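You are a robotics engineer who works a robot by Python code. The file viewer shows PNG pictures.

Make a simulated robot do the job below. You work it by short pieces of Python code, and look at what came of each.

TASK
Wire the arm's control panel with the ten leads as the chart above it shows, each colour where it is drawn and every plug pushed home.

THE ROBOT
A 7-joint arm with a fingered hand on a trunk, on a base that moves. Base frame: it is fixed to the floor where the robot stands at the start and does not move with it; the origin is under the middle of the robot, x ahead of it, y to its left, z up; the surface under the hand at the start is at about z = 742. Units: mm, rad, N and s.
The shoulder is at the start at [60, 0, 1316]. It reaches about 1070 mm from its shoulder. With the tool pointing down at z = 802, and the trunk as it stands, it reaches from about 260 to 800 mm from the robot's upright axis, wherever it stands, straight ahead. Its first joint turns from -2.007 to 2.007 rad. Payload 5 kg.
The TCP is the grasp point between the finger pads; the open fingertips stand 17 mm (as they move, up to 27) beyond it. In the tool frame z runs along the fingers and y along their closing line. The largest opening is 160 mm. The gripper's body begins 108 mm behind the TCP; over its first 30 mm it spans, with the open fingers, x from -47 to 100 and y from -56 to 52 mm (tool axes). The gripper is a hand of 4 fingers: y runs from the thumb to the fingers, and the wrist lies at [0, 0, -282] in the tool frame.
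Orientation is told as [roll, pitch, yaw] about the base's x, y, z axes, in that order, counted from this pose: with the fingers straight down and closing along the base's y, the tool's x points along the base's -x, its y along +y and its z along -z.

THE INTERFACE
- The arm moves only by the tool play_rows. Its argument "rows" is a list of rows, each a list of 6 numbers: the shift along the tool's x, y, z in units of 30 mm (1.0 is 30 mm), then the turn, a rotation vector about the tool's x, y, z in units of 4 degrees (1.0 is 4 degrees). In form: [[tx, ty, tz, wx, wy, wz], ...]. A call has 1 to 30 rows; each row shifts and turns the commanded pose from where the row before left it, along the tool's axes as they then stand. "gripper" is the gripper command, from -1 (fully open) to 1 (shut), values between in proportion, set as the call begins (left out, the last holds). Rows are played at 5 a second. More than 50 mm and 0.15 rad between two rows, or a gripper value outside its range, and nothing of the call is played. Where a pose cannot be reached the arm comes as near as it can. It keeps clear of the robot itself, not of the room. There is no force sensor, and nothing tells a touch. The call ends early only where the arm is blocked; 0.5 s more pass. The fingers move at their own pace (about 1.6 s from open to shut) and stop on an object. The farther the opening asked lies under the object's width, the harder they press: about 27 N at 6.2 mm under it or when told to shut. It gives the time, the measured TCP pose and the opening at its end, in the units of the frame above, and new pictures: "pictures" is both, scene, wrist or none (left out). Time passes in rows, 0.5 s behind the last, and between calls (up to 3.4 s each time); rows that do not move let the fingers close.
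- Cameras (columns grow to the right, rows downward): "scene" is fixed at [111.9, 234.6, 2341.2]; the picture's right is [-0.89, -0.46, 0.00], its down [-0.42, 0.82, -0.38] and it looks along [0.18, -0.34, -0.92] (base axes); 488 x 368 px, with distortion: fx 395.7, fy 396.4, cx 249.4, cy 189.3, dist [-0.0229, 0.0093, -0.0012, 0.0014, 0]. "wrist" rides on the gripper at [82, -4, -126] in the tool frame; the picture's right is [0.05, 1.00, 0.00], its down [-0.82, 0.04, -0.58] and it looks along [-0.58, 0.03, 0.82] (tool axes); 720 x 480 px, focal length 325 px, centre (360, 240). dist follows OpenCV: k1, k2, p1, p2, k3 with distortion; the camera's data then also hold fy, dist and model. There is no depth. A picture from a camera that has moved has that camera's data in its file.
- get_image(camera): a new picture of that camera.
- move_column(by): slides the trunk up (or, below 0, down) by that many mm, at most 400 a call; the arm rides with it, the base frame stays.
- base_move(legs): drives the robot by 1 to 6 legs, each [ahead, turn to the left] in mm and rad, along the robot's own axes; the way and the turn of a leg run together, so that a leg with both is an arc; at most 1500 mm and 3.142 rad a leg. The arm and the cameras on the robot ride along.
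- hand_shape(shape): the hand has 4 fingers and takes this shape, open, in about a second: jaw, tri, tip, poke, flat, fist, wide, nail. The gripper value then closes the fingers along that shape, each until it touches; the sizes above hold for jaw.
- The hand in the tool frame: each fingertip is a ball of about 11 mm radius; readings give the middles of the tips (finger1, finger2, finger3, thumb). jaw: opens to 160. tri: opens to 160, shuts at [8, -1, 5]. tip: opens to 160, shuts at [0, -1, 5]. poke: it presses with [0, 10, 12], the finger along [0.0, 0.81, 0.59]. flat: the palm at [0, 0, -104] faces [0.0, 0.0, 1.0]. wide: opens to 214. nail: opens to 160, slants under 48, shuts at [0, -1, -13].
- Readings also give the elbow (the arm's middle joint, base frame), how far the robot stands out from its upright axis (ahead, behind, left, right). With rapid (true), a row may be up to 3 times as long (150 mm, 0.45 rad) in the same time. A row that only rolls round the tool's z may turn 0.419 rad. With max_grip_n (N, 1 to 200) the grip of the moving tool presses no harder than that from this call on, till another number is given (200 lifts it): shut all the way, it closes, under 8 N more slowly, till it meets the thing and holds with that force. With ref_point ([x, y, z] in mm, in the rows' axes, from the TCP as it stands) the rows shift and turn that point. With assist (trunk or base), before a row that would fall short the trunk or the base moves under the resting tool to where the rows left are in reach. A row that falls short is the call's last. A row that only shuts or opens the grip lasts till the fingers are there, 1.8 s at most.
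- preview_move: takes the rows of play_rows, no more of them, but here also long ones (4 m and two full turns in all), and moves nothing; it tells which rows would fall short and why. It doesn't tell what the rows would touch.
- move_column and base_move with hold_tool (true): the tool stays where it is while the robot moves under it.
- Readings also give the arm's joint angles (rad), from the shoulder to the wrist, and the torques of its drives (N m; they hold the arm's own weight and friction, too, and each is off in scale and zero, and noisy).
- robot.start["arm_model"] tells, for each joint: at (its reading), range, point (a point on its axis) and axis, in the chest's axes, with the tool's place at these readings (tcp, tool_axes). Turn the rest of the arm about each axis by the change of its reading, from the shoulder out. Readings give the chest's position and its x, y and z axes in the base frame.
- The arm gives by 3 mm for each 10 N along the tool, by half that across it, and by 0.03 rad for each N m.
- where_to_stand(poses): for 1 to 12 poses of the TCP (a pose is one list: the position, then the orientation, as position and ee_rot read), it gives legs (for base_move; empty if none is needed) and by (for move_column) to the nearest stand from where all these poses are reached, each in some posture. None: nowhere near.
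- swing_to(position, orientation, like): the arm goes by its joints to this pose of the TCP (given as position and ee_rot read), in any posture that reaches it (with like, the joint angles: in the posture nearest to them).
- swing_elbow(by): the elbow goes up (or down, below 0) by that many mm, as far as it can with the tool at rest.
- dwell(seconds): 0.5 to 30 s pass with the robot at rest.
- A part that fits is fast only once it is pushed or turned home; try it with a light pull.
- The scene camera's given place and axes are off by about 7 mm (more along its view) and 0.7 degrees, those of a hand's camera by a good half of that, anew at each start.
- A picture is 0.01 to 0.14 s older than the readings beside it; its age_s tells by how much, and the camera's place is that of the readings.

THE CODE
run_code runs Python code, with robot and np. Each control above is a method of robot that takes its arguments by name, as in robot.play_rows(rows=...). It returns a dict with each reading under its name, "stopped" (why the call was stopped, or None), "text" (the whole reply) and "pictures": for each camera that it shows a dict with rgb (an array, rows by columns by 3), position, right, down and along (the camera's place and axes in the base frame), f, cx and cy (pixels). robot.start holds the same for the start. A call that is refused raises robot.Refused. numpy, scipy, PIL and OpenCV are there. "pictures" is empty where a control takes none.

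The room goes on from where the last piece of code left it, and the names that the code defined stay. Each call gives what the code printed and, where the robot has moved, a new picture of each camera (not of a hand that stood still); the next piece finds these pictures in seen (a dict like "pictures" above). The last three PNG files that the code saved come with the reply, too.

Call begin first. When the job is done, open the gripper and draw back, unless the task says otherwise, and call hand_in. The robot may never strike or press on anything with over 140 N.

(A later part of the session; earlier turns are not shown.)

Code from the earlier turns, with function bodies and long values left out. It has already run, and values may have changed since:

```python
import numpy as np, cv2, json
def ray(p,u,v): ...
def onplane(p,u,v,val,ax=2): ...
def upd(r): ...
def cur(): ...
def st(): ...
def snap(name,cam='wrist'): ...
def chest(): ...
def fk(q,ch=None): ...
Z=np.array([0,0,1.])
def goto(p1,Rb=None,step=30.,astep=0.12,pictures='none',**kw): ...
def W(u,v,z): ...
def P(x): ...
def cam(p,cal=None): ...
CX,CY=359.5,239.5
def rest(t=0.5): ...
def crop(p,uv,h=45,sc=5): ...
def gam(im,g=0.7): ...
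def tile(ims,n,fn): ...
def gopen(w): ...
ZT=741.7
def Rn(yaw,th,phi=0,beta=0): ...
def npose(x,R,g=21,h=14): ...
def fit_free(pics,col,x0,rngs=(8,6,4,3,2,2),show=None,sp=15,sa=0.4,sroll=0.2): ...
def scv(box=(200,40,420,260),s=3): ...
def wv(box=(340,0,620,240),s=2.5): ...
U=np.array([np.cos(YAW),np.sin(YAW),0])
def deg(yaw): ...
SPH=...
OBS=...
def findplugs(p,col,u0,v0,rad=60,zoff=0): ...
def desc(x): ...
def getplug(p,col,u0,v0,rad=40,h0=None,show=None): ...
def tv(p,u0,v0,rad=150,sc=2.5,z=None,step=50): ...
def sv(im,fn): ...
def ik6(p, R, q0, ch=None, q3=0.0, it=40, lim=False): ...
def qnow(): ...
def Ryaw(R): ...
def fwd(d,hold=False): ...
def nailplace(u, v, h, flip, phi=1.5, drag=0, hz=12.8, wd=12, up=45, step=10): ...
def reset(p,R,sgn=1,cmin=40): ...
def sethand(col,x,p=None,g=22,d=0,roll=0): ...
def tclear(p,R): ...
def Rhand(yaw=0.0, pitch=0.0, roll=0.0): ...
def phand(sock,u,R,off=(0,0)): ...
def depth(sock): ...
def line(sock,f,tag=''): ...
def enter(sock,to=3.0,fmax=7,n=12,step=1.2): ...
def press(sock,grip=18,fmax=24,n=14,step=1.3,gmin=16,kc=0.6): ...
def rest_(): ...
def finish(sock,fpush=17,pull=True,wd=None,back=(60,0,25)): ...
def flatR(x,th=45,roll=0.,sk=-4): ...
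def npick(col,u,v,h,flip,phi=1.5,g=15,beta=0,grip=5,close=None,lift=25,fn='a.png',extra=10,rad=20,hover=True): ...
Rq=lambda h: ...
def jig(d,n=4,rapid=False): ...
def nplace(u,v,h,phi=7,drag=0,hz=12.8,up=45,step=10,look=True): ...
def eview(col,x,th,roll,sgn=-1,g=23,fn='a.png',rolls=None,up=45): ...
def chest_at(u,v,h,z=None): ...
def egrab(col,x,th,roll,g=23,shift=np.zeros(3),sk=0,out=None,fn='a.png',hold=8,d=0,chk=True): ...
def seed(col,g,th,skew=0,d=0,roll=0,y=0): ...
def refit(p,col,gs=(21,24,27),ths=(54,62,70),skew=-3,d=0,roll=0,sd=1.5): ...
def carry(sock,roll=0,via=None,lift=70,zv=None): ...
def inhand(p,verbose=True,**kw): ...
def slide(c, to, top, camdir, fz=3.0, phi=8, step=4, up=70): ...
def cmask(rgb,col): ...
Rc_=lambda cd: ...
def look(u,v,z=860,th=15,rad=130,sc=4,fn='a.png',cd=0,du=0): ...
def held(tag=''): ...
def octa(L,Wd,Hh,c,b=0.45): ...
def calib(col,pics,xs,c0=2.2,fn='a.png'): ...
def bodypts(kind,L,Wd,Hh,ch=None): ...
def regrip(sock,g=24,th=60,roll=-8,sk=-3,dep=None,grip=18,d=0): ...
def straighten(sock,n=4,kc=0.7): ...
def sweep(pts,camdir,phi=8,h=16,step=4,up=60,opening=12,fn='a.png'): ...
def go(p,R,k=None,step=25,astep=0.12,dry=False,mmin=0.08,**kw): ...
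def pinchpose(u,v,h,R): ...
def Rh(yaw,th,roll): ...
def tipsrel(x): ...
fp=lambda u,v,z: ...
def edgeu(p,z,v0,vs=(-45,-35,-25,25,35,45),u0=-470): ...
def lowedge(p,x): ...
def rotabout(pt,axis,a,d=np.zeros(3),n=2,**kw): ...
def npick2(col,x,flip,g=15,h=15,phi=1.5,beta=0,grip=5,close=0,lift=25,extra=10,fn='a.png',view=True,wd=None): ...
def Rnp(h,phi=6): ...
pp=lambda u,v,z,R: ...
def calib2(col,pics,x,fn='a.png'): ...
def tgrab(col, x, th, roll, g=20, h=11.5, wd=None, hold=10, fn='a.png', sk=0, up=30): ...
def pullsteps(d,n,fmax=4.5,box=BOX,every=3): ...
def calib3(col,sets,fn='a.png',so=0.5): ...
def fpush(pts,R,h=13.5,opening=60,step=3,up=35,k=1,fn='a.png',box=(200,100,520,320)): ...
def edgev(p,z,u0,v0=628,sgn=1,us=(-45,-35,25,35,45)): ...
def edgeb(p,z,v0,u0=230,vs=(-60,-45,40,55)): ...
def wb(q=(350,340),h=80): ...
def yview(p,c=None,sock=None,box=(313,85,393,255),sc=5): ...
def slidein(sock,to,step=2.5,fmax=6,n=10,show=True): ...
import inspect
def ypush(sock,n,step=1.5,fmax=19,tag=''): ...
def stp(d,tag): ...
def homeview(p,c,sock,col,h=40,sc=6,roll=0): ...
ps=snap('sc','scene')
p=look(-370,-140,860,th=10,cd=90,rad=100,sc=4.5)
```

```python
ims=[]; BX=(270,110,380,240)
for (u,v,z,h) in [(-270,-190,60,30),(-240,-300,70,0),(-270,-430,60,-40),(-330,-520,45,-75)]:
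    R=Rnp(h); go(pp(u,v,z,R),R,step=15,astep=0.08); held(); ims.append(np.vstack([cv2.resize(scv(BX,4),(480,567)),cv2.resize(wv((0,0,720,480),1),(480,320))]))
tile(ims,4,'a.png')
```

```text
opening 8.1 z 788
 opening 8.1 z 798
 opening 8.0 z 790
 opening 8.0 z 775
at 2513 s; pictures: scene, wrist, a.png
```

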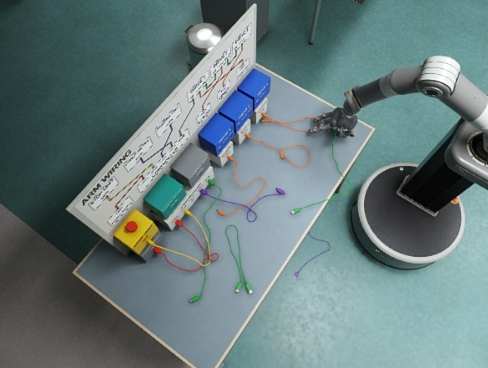

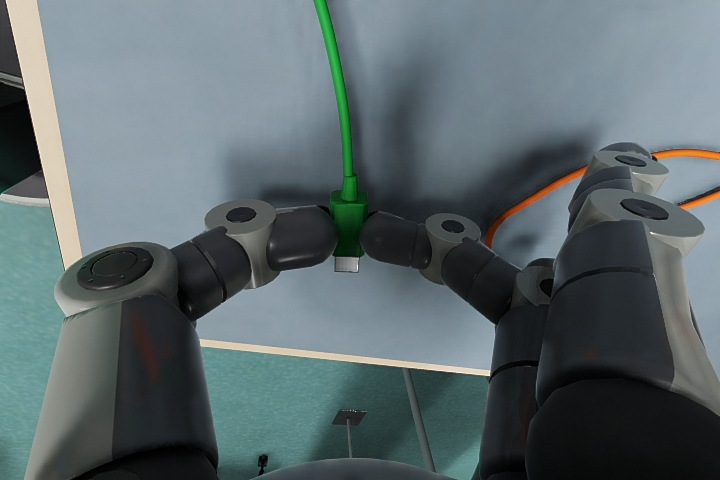

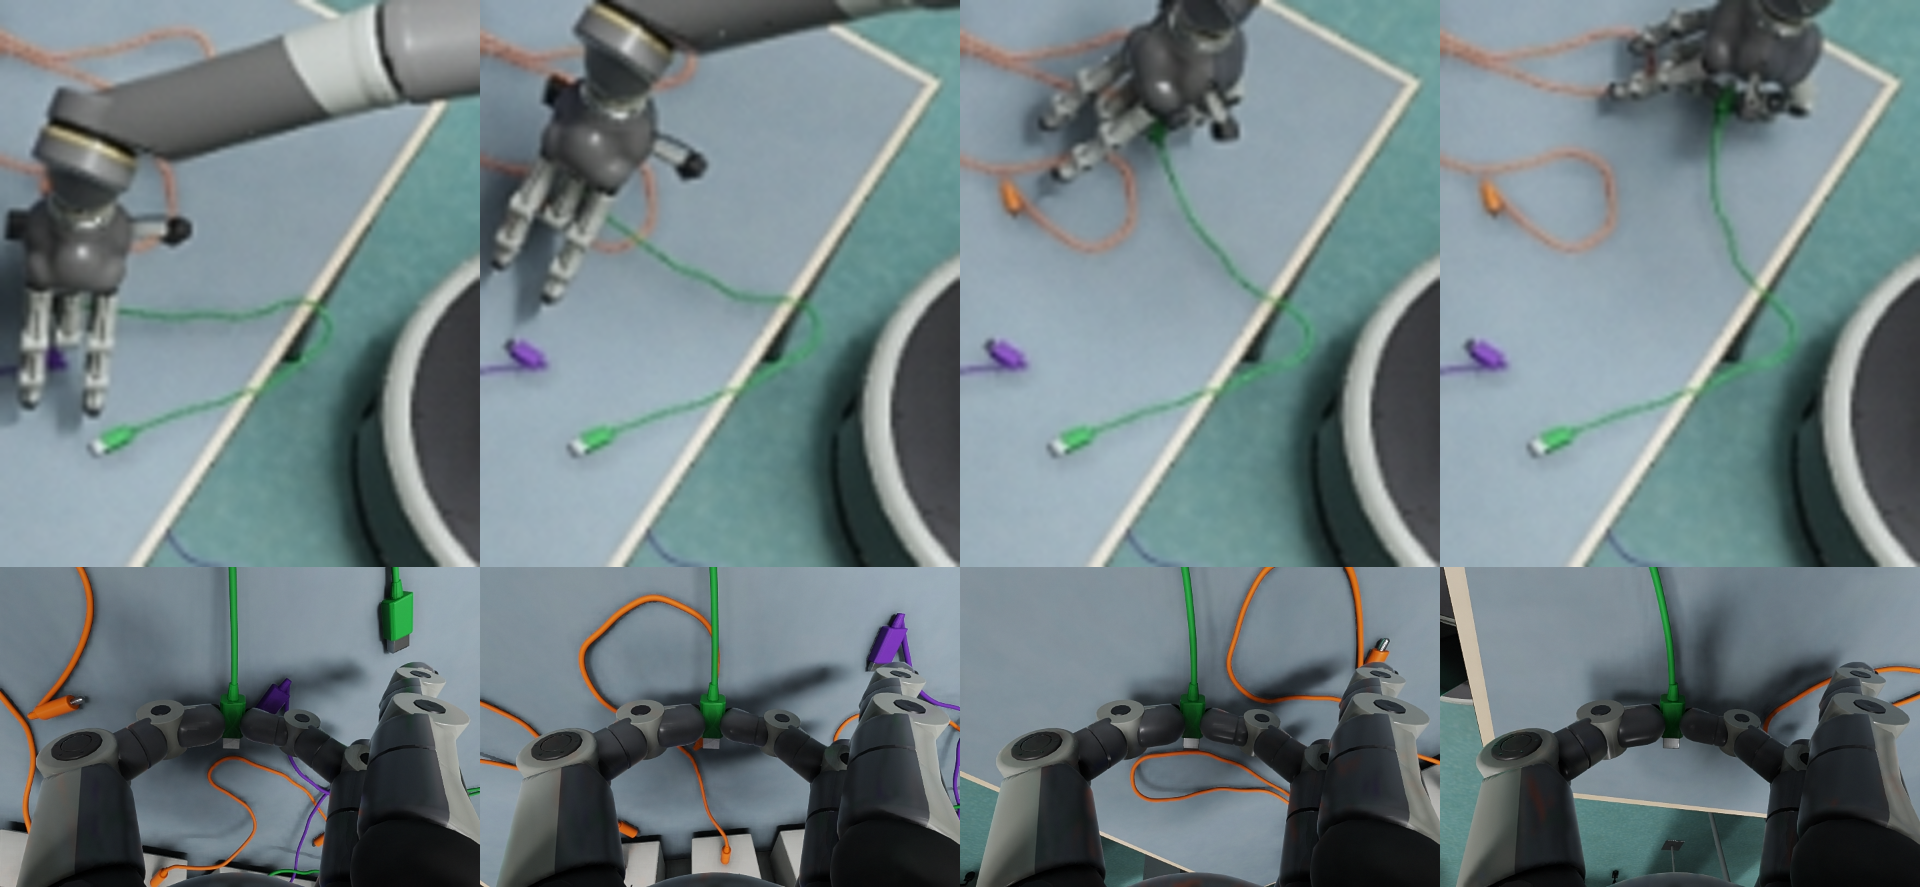

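```python
ims=[]
for (u,v,z,h) in [(-310,-590,80,-80),(-310,-650,90,-85),(-335,-620,35,-88)]:
    R=Rnp(h); go(pp(u,v,z,R),R,step=10,astep=0.08); held(); ims.append(np.vstack([cv2.resize(scv(BX,4),(480,567)),cv2.resize(wv((0,0,720,480),1),(480,320))]))
tile(ims,3,'a.png')
```

```text
opening 8.0 z 809
 opening 8.0 z 818
 opening 8.0 z 763
at 2519 s; pictures: scene, wrist, a.png
```

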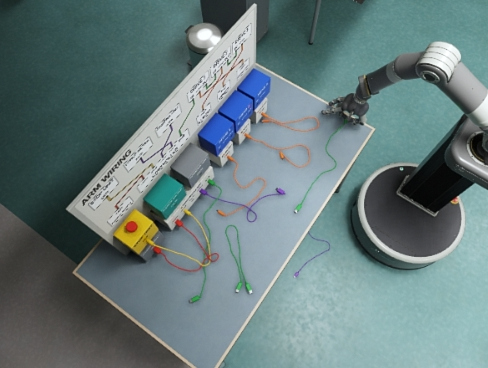

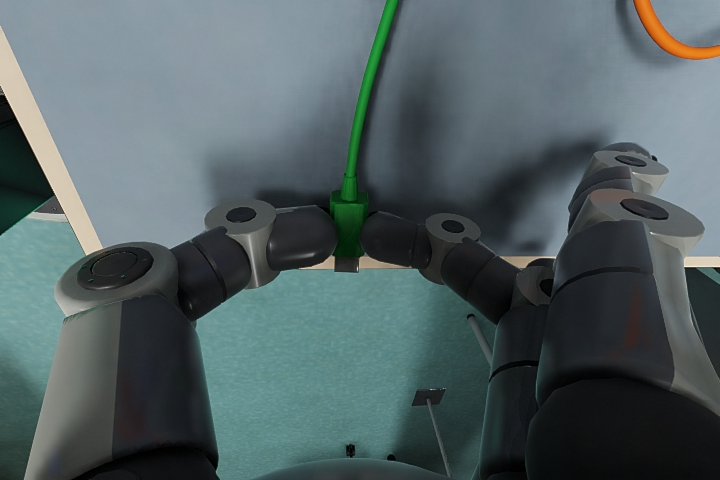

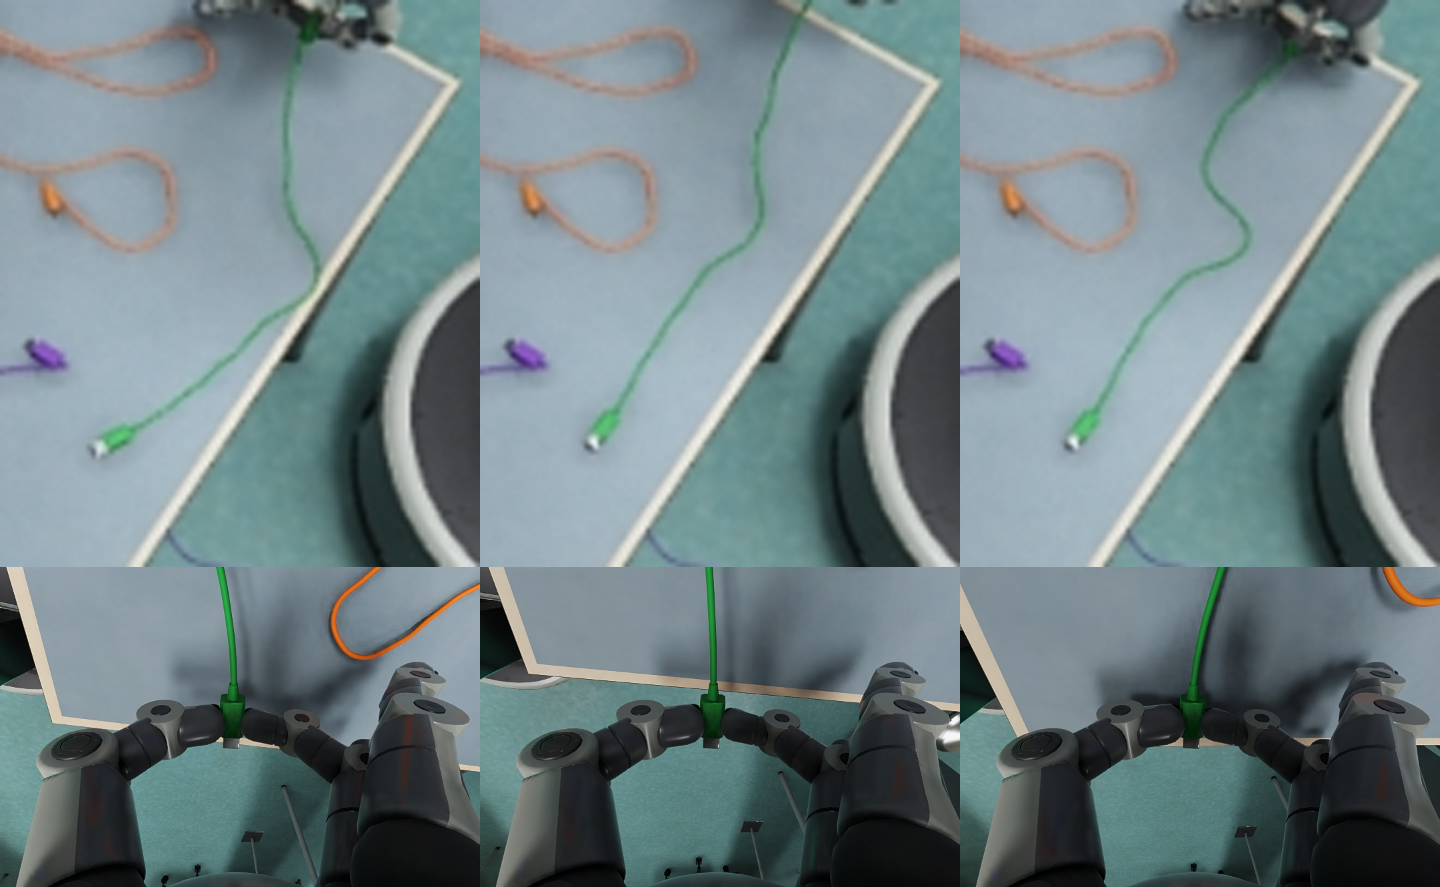

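```python
x=nplace(-340,-605,-92,phi=7); print(desc(x))
goto(cur()[0]+Z*100,cur()[1])
ps=snap('sc','scene')
for px in [(296,276),(299.5,271),(329,247),(309,232)]: print(P(onplane(ps,*px,5)).round())
print(OBS); print(SPH); print(robot.start['arm_model'])
```

```text
tips [18.2 19.9 15.9 16.1] [ 0.3  0.7 12.6]
plug green P [-342.19 -620.94  748.2 ] yaw -100.5 pitch,roll [0.01 0.04] bias -0.66 n 77 med 0.13
(-342.2,-620.9) h-100.5
[-526.  -51.    5.]
[-527.  -88.    5.]
[-596. -312.    5.]
[-448. -323.    5.]
[((0, 89), (301, 419), (754, 852)), ((0, 89), (-38, 258), (754, 852)), ((0, 89), (-184, -96), (754, 852)), ((0, 89), (-319, -231), (754, 852)), ((0, 89), (-454, -366), (754, 852)), ((0, 89), (301, 419), (881, 980)), ((0, 89), (127, 253), (881, 980)), ((0, 89), (-33, 93), (881, 980)), ((0, 89), (-202, -78), (881, 980)), ((0, 89), (-337, -213), (881, 980)), ((0, 89), (-472, -348), (881, 980)), ((89, 112), (-465, 420), (742, 1315)), ((20, 70), (340, 380), (980, 1005)), ((-467, 240), (-667, 625), (700, 741.7))]
[[  88.   -4. -130.   28.]
 [  60.    0. -135.   25.]
 [   0.    0. -140.   48.]
 [   0.    0. -190.   52.]
 [   0.    0. -240.   52.]
 [   0.    0. -282.   62.]
 [  30.   35. -110.   29.]
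 [ -28.   35. -110.   29.]
 [   0.  -45. -110.   25.]
 [  30.  122.  -12.   12.]
 [ -30.  122.  -12.   12.]
 [  30.   95.    4.   12.]
 [ -30.   95.    4.   12.]
 [  30.   85.  -55.   15.]
 [ -30.   85.  -55.   15.]
 [   0.  -70.  -45.   19.]
 [   0.  -45.  -18.   15.]
 [   0.   60.  -40.   15.]
 [   0.    0.   -5.   16.]]
{'at': [0.25604, 0.4372, -1.09834, 1.68756, -0.03316, 1.50814, 2.83302], 'range': [[-1.95477, 1.95477], [-0.31416, 2.70526], [-2.56563, 2.56563], [0.03491, 2.56563], [-2.86234, 2.86234], [-2.86234, 2.86234], [-3.00197, 3.00197]], 'point': [[60.0, 0.1, -99.9], [60.0, 0.1, 0.1], [107.5, -12.4, 105.2], [225.3, -79.6, 342.9], [257.8, -207.3, 340.3], [291.1, -460.4, 260.9], [291.1, -460.5, 190.9]], 'axis': [[0.0, -0.0001, -1.0], [0.2533, 0.9674, 0.0], [0.4096, -0.1072, 0.9059], [0.8956, 0.2359, -0.377], [0.1244, -0.9468, -0.2969], [0.8251, -0.2631, -0.5], [0.0001, -0.0003, -1.0]], 'slides': [False, False, False, False, False, False, False], 'tcp': [291.1, -460.5, -20.8], 'tool_axes': [[-1.0, -0.0001, -0.0001], [-0.0001, 1.0, -0.0003], [0.0001, -0.0003, -1.0]]}
at 2527 s; pictures: scene, wrist, b.png
```

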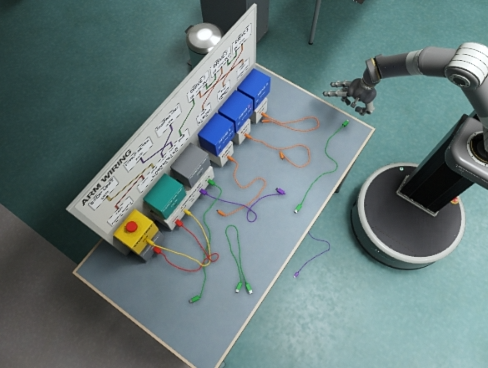

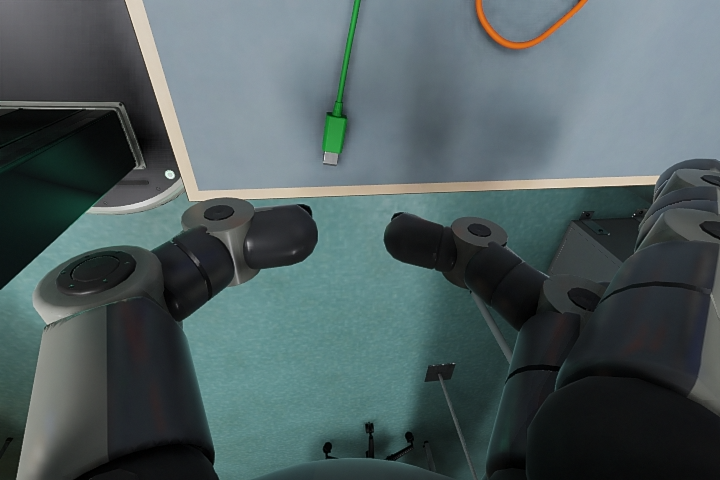

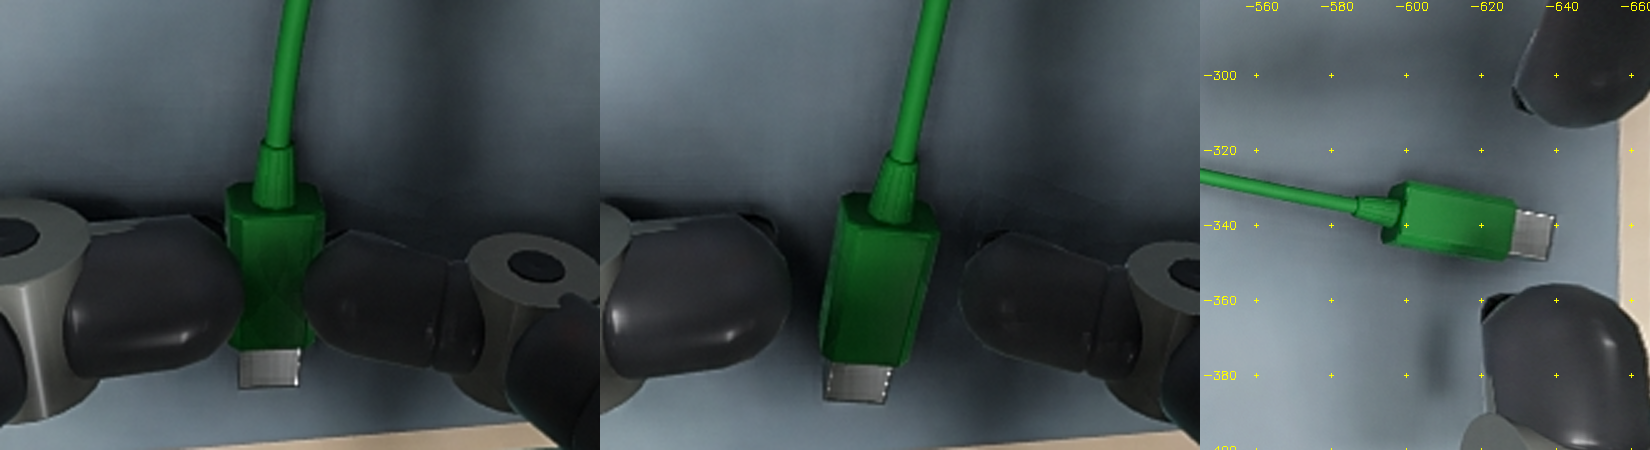

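```python
R=Rc_(90); go(W(-450,-300,900),R); goto(W(-680,-70,900),R,gripper=gopen(60)); rest(); st()
def armclear(q,ch=None):
    x,Rx,pts,_=fk(q) if ch is None else fk(q,ch); pts=np.array(pts); seg=np.vstack([np.linspace(pts[1],pts[3],12),np.linspace(pts[3],pts[5],12),np.linspace(pts[5],x,8)])
    C=np.array([P(s) for s in seg]); ob=np.array([[-470,240],[-667,628],[640,742]])
    return np.linalg.norm(np.maximum(np.maximum(ob[:,0]-C,C-ob[:,1]),0),axis=1).min().round(),P(pts[3]).round()
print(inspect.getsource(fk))
print(armclear(qnow()))
cp,cR=chest()
for zc,pos in [(900,W(-680,-70,635)),(700,W(-680,-70,435)),(520,W(-680,-70,255)),(520,W(-526,-70,150)),(520,W(-526,-70,25))]:
    ch=(np.array([cp[0],cp[1],zc]),cR); q,e=ik6(pos,R,qnow(),ch,q3=0,it=80); print(zc,q.round(2),round(e,4),armclear(q,ch))
p=snap('fl'); sv(gam(crop(p,(420,150),140,3.5)),'a.png')
```

```text
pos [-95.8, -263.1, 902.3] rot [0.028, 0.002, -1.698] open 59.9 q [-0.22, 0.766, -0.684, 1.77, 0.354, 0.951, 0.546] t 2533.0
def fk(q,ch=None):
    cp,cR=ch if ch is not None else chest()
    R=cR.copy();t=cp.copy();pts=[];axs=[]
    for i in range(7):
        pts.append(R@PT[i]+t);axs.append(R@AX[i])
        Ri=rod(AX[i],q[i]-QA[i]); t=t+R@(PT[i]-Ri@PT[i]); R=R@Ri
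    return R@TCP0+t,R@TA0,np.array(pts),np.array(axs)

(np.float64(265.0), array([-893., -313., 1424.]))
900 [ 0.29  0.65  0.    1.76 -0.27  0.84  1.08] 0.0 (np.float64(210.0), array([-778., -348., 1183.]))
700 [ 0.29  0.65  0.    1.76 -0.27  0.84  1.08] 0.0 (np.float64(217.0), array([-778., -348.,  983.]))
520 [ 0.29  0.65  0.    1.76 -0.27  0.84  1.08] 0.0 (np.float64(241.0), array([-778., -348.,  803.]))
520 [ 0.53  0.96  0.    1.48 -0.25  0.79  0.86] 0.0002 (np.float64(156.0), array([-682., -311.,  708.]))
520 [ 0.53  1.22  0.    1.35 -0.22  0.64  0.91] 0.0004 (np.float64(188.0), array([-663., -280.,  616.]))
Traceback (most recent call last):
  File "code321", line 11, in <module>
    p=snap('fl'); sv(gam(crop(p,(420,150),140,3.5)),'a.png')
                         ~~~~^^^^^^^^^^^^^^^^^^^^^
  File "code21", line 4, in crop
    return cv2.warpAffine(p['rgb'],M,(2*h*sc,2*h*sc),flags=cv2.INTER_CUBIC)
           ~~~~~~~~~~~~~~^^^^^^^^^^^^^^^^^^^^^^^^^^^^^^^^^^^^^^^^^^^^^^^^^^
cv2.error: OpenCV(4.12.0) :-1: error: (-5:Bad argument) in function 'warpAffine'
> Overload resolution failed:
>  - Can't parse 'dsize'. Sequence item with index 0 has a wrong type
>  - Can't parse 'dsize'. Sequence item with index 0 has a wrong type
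at 2533 s; pictures: scene, wrist
```

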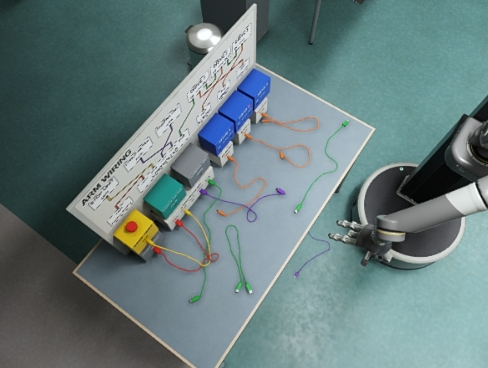

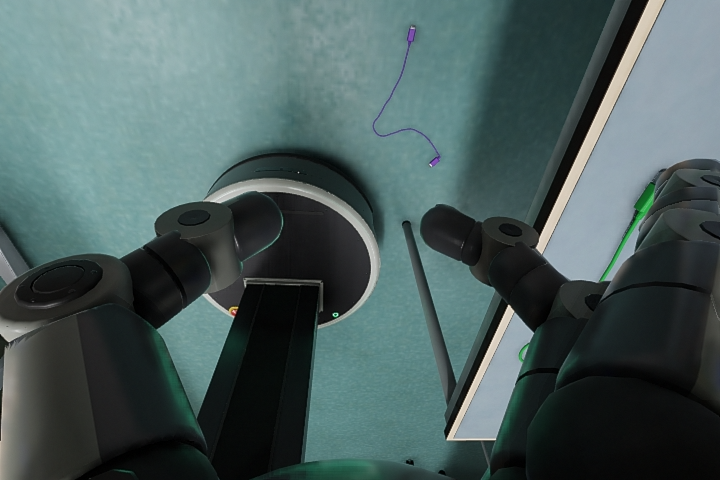

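```python
for by in (-350,-280):
    r=upd(robot.move_column(by=by)); print(r['stopped'],P(cur()[0]).round(),armclear(qnow()),chest()[0][2])
ZT0=ZT; ZT=0.
R=Rc_(90); goto(W(-540,-90,200),R,20); rest(); p=snap('fl'); print(armclear(qnow()))
print([(desc(x),round(s,2)) for x,s in findplugs(p,'purple',-526,-60,70)])
sv(tv(p,-526,-70,90,5,step=20),'a.png')
```

```text
None [-683.  -72.  552.] (np.float64(214.0), array([-898., -311., 1072.])) 815.5
None [-682.  -72.  274.] (np.float64(236.0), array([-897., -310.,  794.])) 538.0
(np.float64(168.0), array([-796., -270.,  732.]))
[('(-516.0,-27.3) h85.0', 1.24)]
at 2545 s; pictures: scene, wrist, a.png
```

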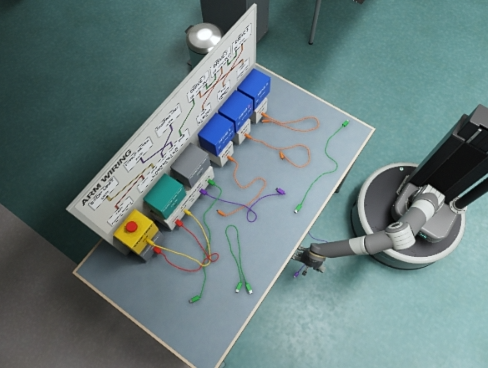

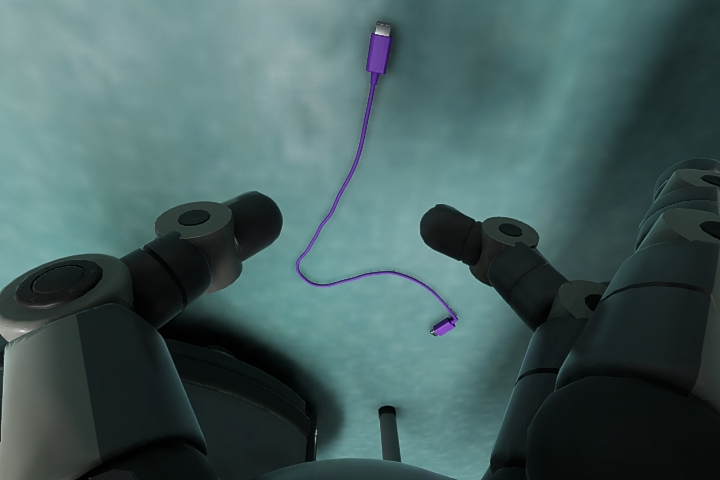

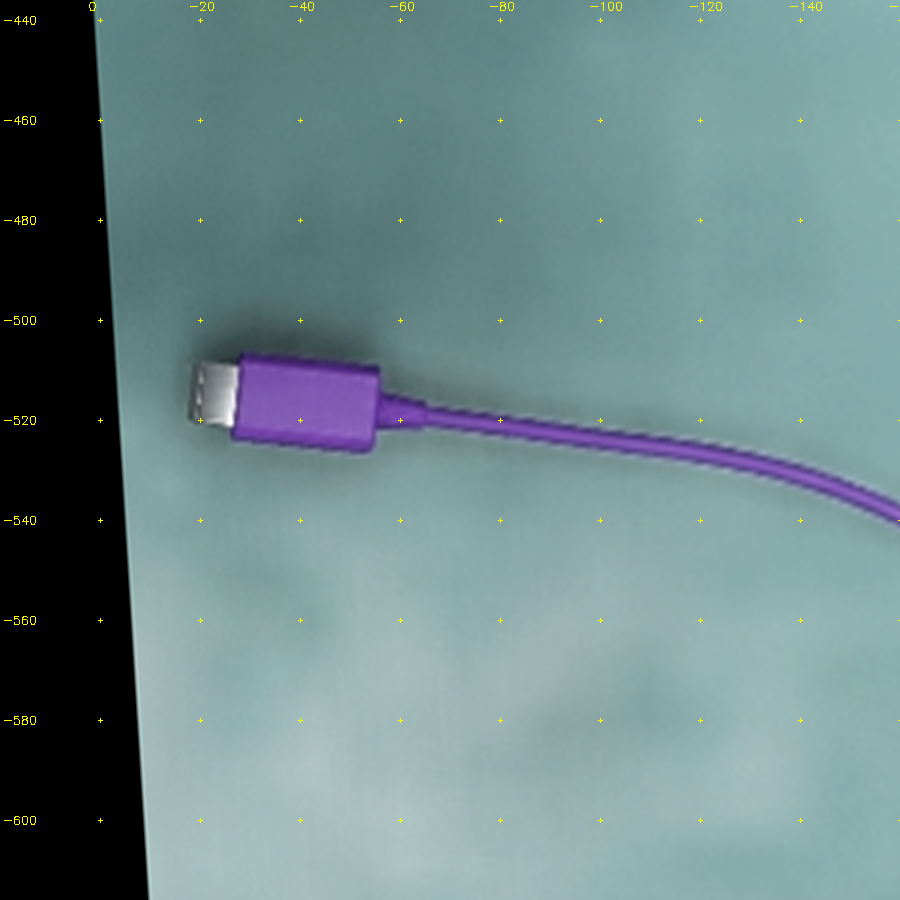

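```python
x=getplug(p,'purple',-516,-27)
R=Rn(x[3]+np.pi,0,np.radians(3)); goto(npose(x,R,17,15)+Z*70,R,20); rest(); pa=snap('fa')
goto(npose(x,R,17,15)+Z*35+U*25,R,20); rest(); pb=snap('fb')
y=fit_free([p,pa,pb],'purple',x); print(armclear(qnow()))
ZT=float(np.clip(y[2]-6,-4,4)); print('floor',ZT)
x=npick('purple',*P(y[:3])[:2],deg(y[3]),1,phi=3,g=17,grip=5,close=0)
```

```text
plug purple P [-515.67  -27.46    6.  ] yaw 84.1 pitch,roll [-0.02  0.02] bias -0.02 n 65 med 0.1
plug purple P [-515.45  -29.99   11.31] yaw 84.5 pitch,roll [25.96 -1.1 ] n 212 med 0.39 sd [0.09 0.13 0.39] [0.32 0.62 0.81]
(np.float64(245.0), array([-743., -232.,  574.]))
floor 4.0
plug purple P [-516.68  -28.4    10.  ] yaw 83.9 pitch,roll [ 0. -0.] bias -0.06 n 80 med 0.13
plug purple P [-516.41  -29.89   10.  ] yaw 84.2 pitch,roll [0.   0.01] bias 0.04 n 74 med 0.13
down False [18.5 11.  18.2 10.6] [-0.3  0.4 -0.2]
held 9.3 [[30.4, 100.8, 1.7], [-0.5, 14.5, -12.3], [-30.1, 109.5, -3.6], [0.3, -19.3, -14.0]]
at 2561 s; pictures: scene, wrist, a.png
```

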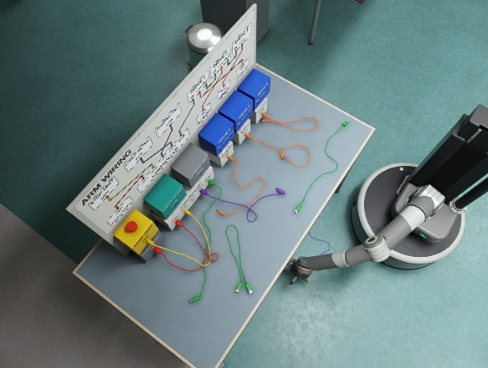

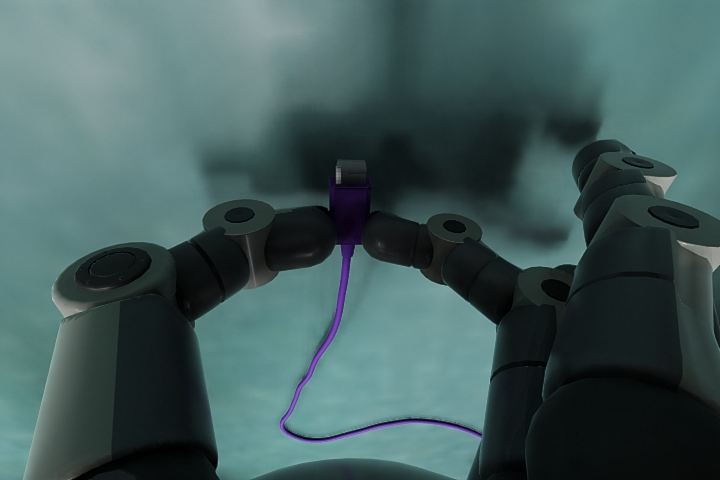

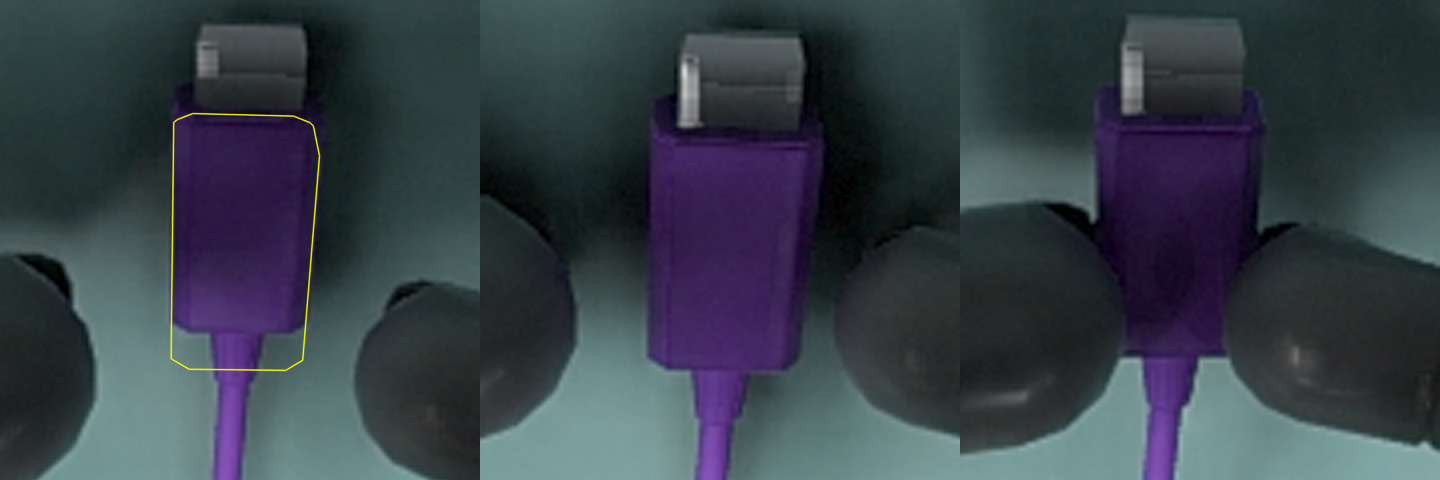

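```python
R=cur()[1]; goto(W(-600,-60,120),R,10); held(); goto(W(-660,-80,280),R,12); held(); ims=[wv((180,120,540,480),1.3)]
ZT=ZT0
for by in (300,300):
    r=upd(robot.move_column(by=by)); print(r['stopped'],P(cur()[0]).round(),armclear(qnow()),chest()[0][2]); ims.append(wv((180,120,540,480),1.3))
    if not held(): break
tile(ims,3,'a.png')
```

```text
opening 8.2 z 121
 opening 8.1 z 278
None [-660.  -79.  580.] (np.float64(194.0), array([-898., -310., 1089.])) 833.2
 opening 8.2 z 580
None [-661.  -80.  877.] (np.float64(235.0), array([-898., -310., 1390.])) 1136.1
 opening 8.2 z 877
at 2576 s; pictures: scene, wrist, a.png
```

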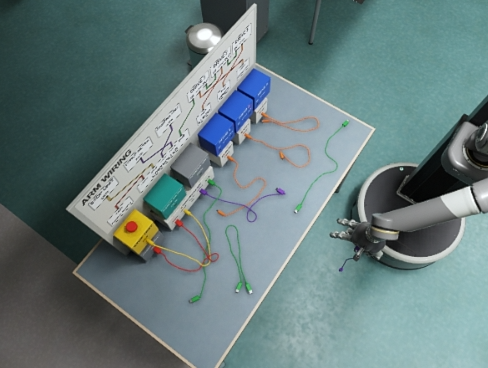

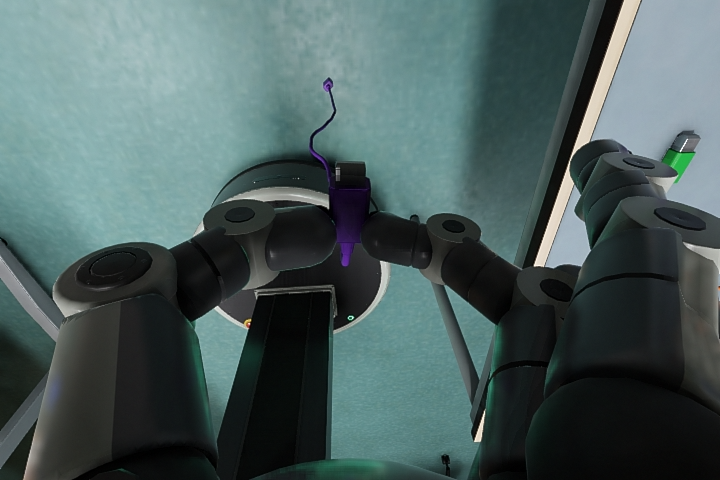

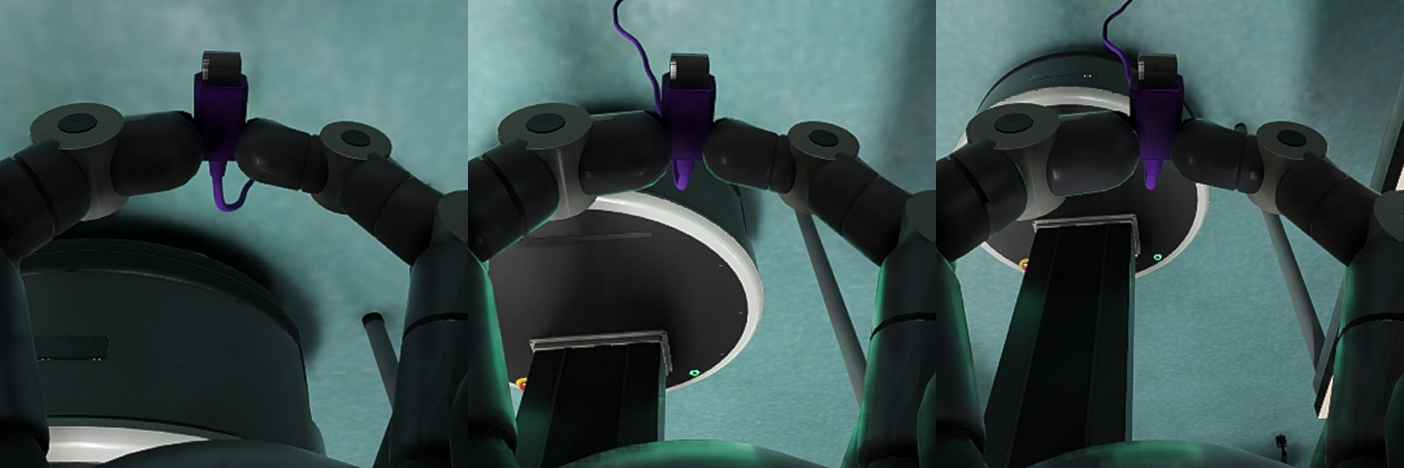

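```python
r=upd(robot.move_column(by=230)); R=cur()[1]; goto(W(-640,-120,1345),R,12); rest(); held(); st()
pw_=snap('hw'); ps=snap('hs','scene'); sv(np.hstack([cv2.resize(pw_['rgb'][0:300,220:480],None,fx=2.6,fy=2.6),cv2.resize(ps['rgb'][200:330,310:440],None,fx=6,fy=6,interpolation=cv2.INTER_CUBIC)]),'a.png')
```

```text
 opening 8.2 z 1346
pos [-60.8, -316.9, 1345.5] rot [0.05, -0.001, -1.809] open 8.2 q [-0.361, 0.407, -0.965, 1.656, -0.117, 1.464, 0.581] t 2588.5
at 2589 s; pictures: scene, wrist, a.png
```

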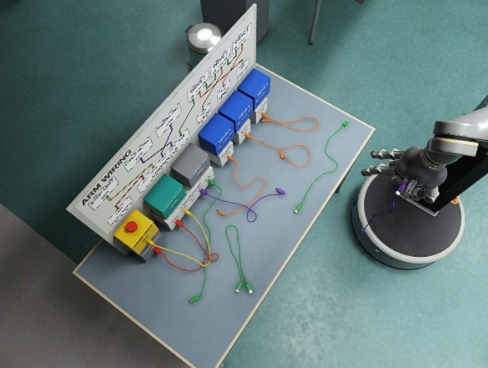

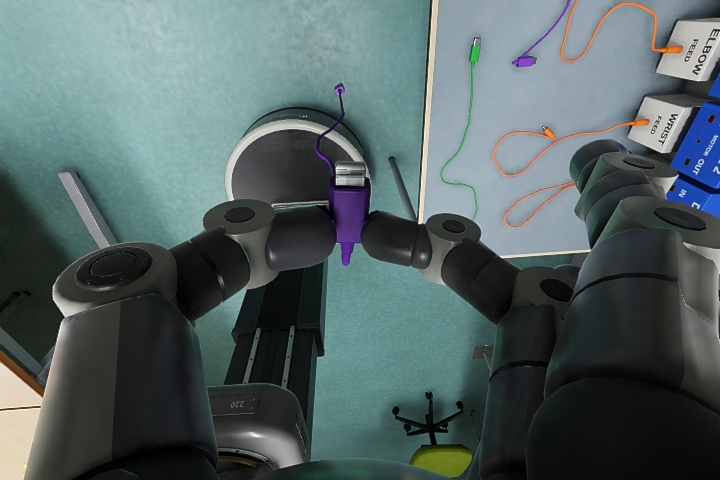

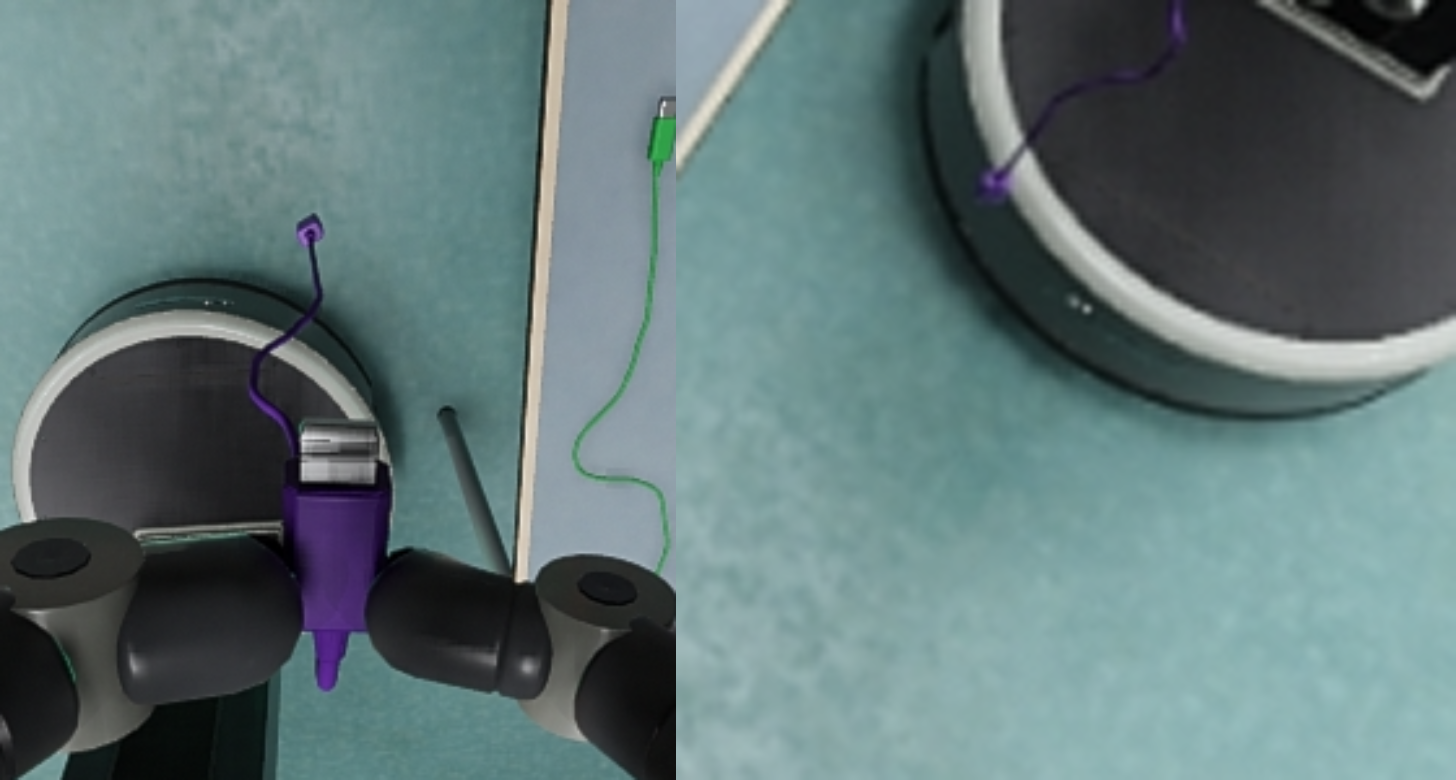

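```python
def hang(uvw,uvs,pw_,ps):
    c=cam(pw_); d1=c[1]@np.array([(uvw[0]-CX)/c[2],(uvw[1]-CY)/c[2],1]); o2,d2=ray(ps,*uvs); A=np.zeros((3,3)); b=np.zeros(3)
    for o,d in ((c[0],d1),(o2,d2)):
        d=d/np.linalg.norm(d); M=np.eye(3)-np.outer(d,d); A+=M; b+=M@o
    return np.linalg.solve(A,b)
hp_=hang((339,88),(362.5,230.5),pw_,ps); print(P(hp_),P(hp_)-P(cur()[0]))
R=Rnp(90,5); goto(W(-480,-150,1350),R,10); held(); goto(W(-335,-200,1350),R,10); held(); fwd(230,hold=True); held(); st()
sv(wv((0,0,720,480),1.5),'a.png')
```

```text
[-648.14 -148.97  896.54] [  -9.24  -27.79 -448.96]
 opening 8.2 z 1350
 opening 8.2 z 1350
base [-856.97 -428.19] 89.0 None []
 opening 8.2 z 1350
pos [229.2, -433.9, 1350.5] rot [0.091, 0.002, -1.698] open 8.2 q [0.482, 0.393, -0.944, 1.656, -0.066, 1.384, -0.328] t 2602.3
at 2602 s; pictures: scene, wrist, a.png
```

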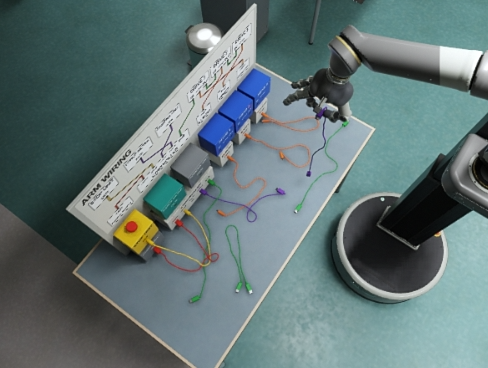

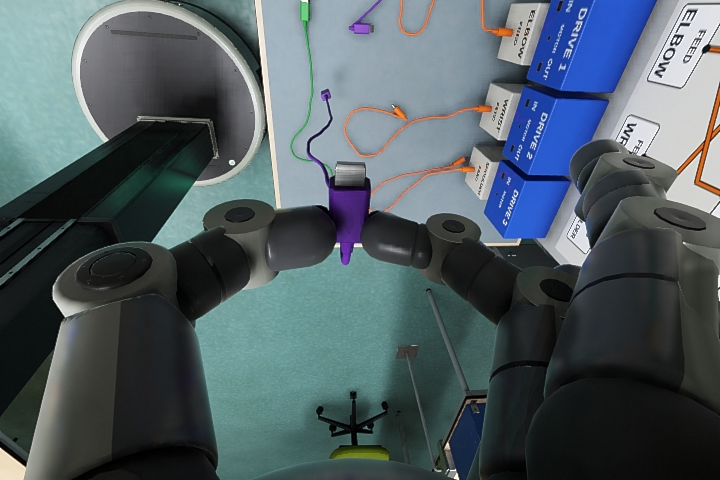

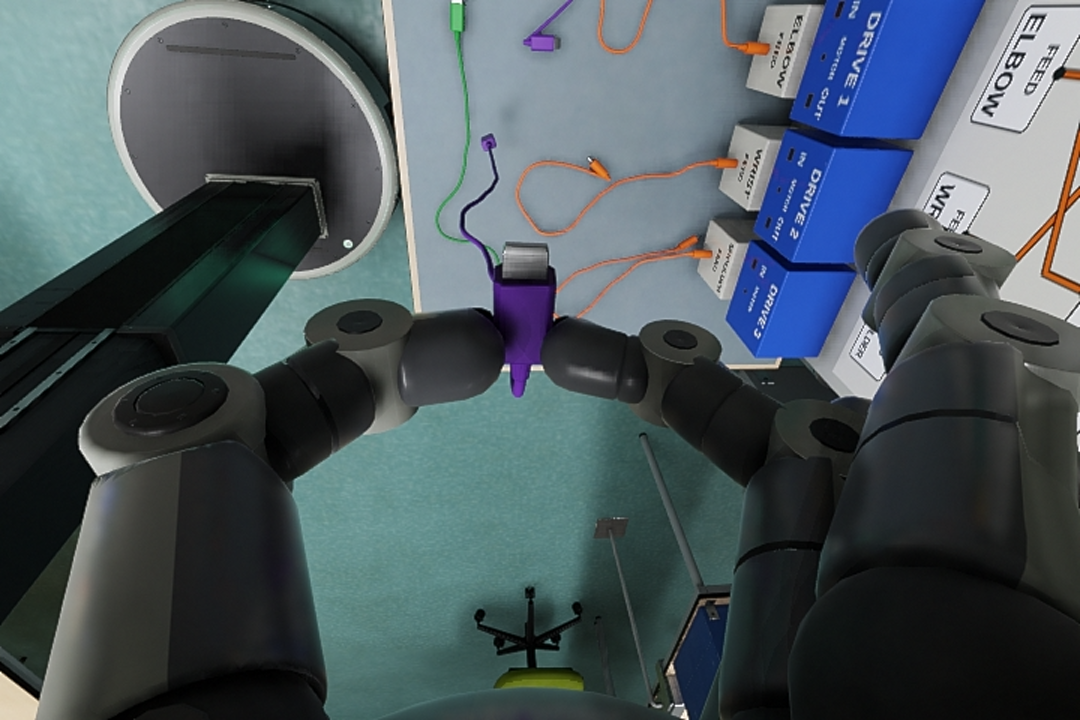

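```python
goto(W(-328,-255,1350),R,10); upd(robot.move_column(by=-100)); ims=[]; BX=(225,130,355,300)
for (u,v,z) in [(-326,-215,1215),(-325,-130,1170),(-325,-30,1080),(-340,70,960)]:
    goto(W(u,v,z),R,12); held(); ims.append(np.vstack([cv2.resize(scv(BX,4),(480,627)),cv2.resize(wv((0,0,720,480),1),(480,320))]))
tile(ims,4,'a.png')
```

```text
opening 8.2 z 1215
 opening 8.2 z 1171
 opening 8.2 z 1081
 opening 8.2 z 959
at 2616 s; pictures: scene, wrist, a.png
```

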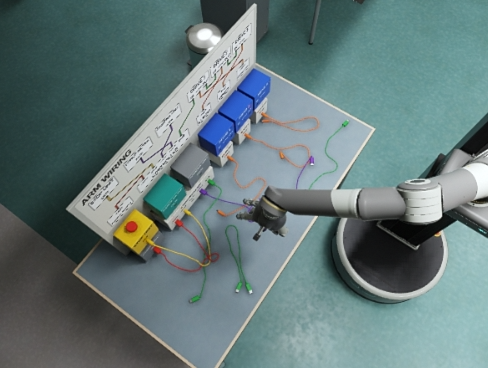

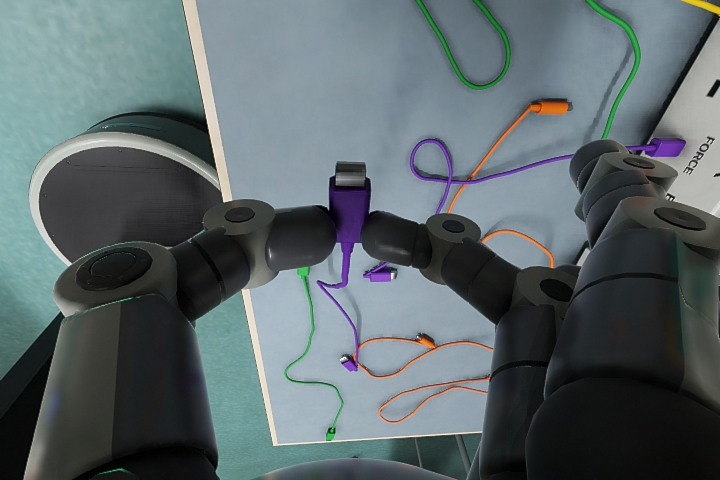

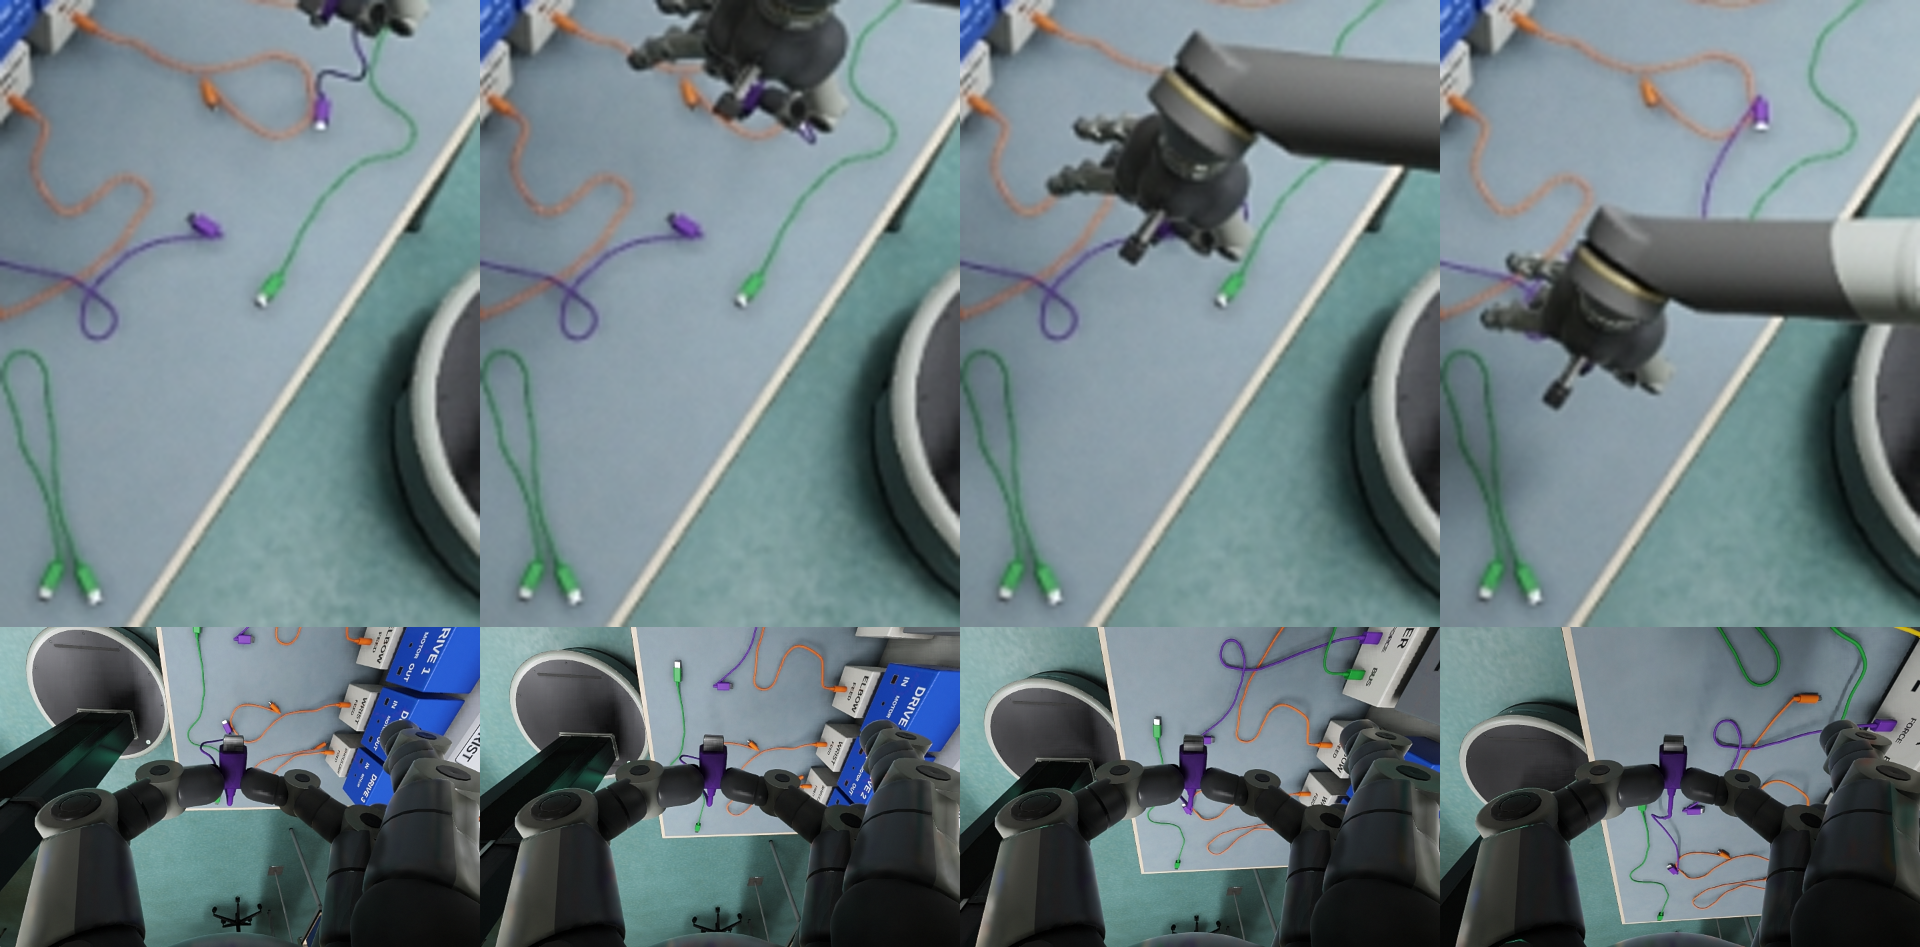

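```python
upd(robot.move_column(by=-60)); R=Rnp(90,7)
goto(W(-400,150,830),R,12); held(); goto(pp(-456,185,30,R),R,10); held(); rest()
sv(np.hstack([cv2.resize(scv(BX,4),(551,720)),wv((0,0,720,480),1.5)]),'a.png'); st()
```

```text
opening 8.2 z 831
 opening 8.2 z 758
pos [162.6, -38.0, 758.4] rot [0.123, -0.006, -1.704] open 8.2 q [0.215, 1.321, -0.628, 1.203, 0.503, 0.901, 0.374] t 2623.2
at 2623 s; pictures: scene, wrist, a.png
```

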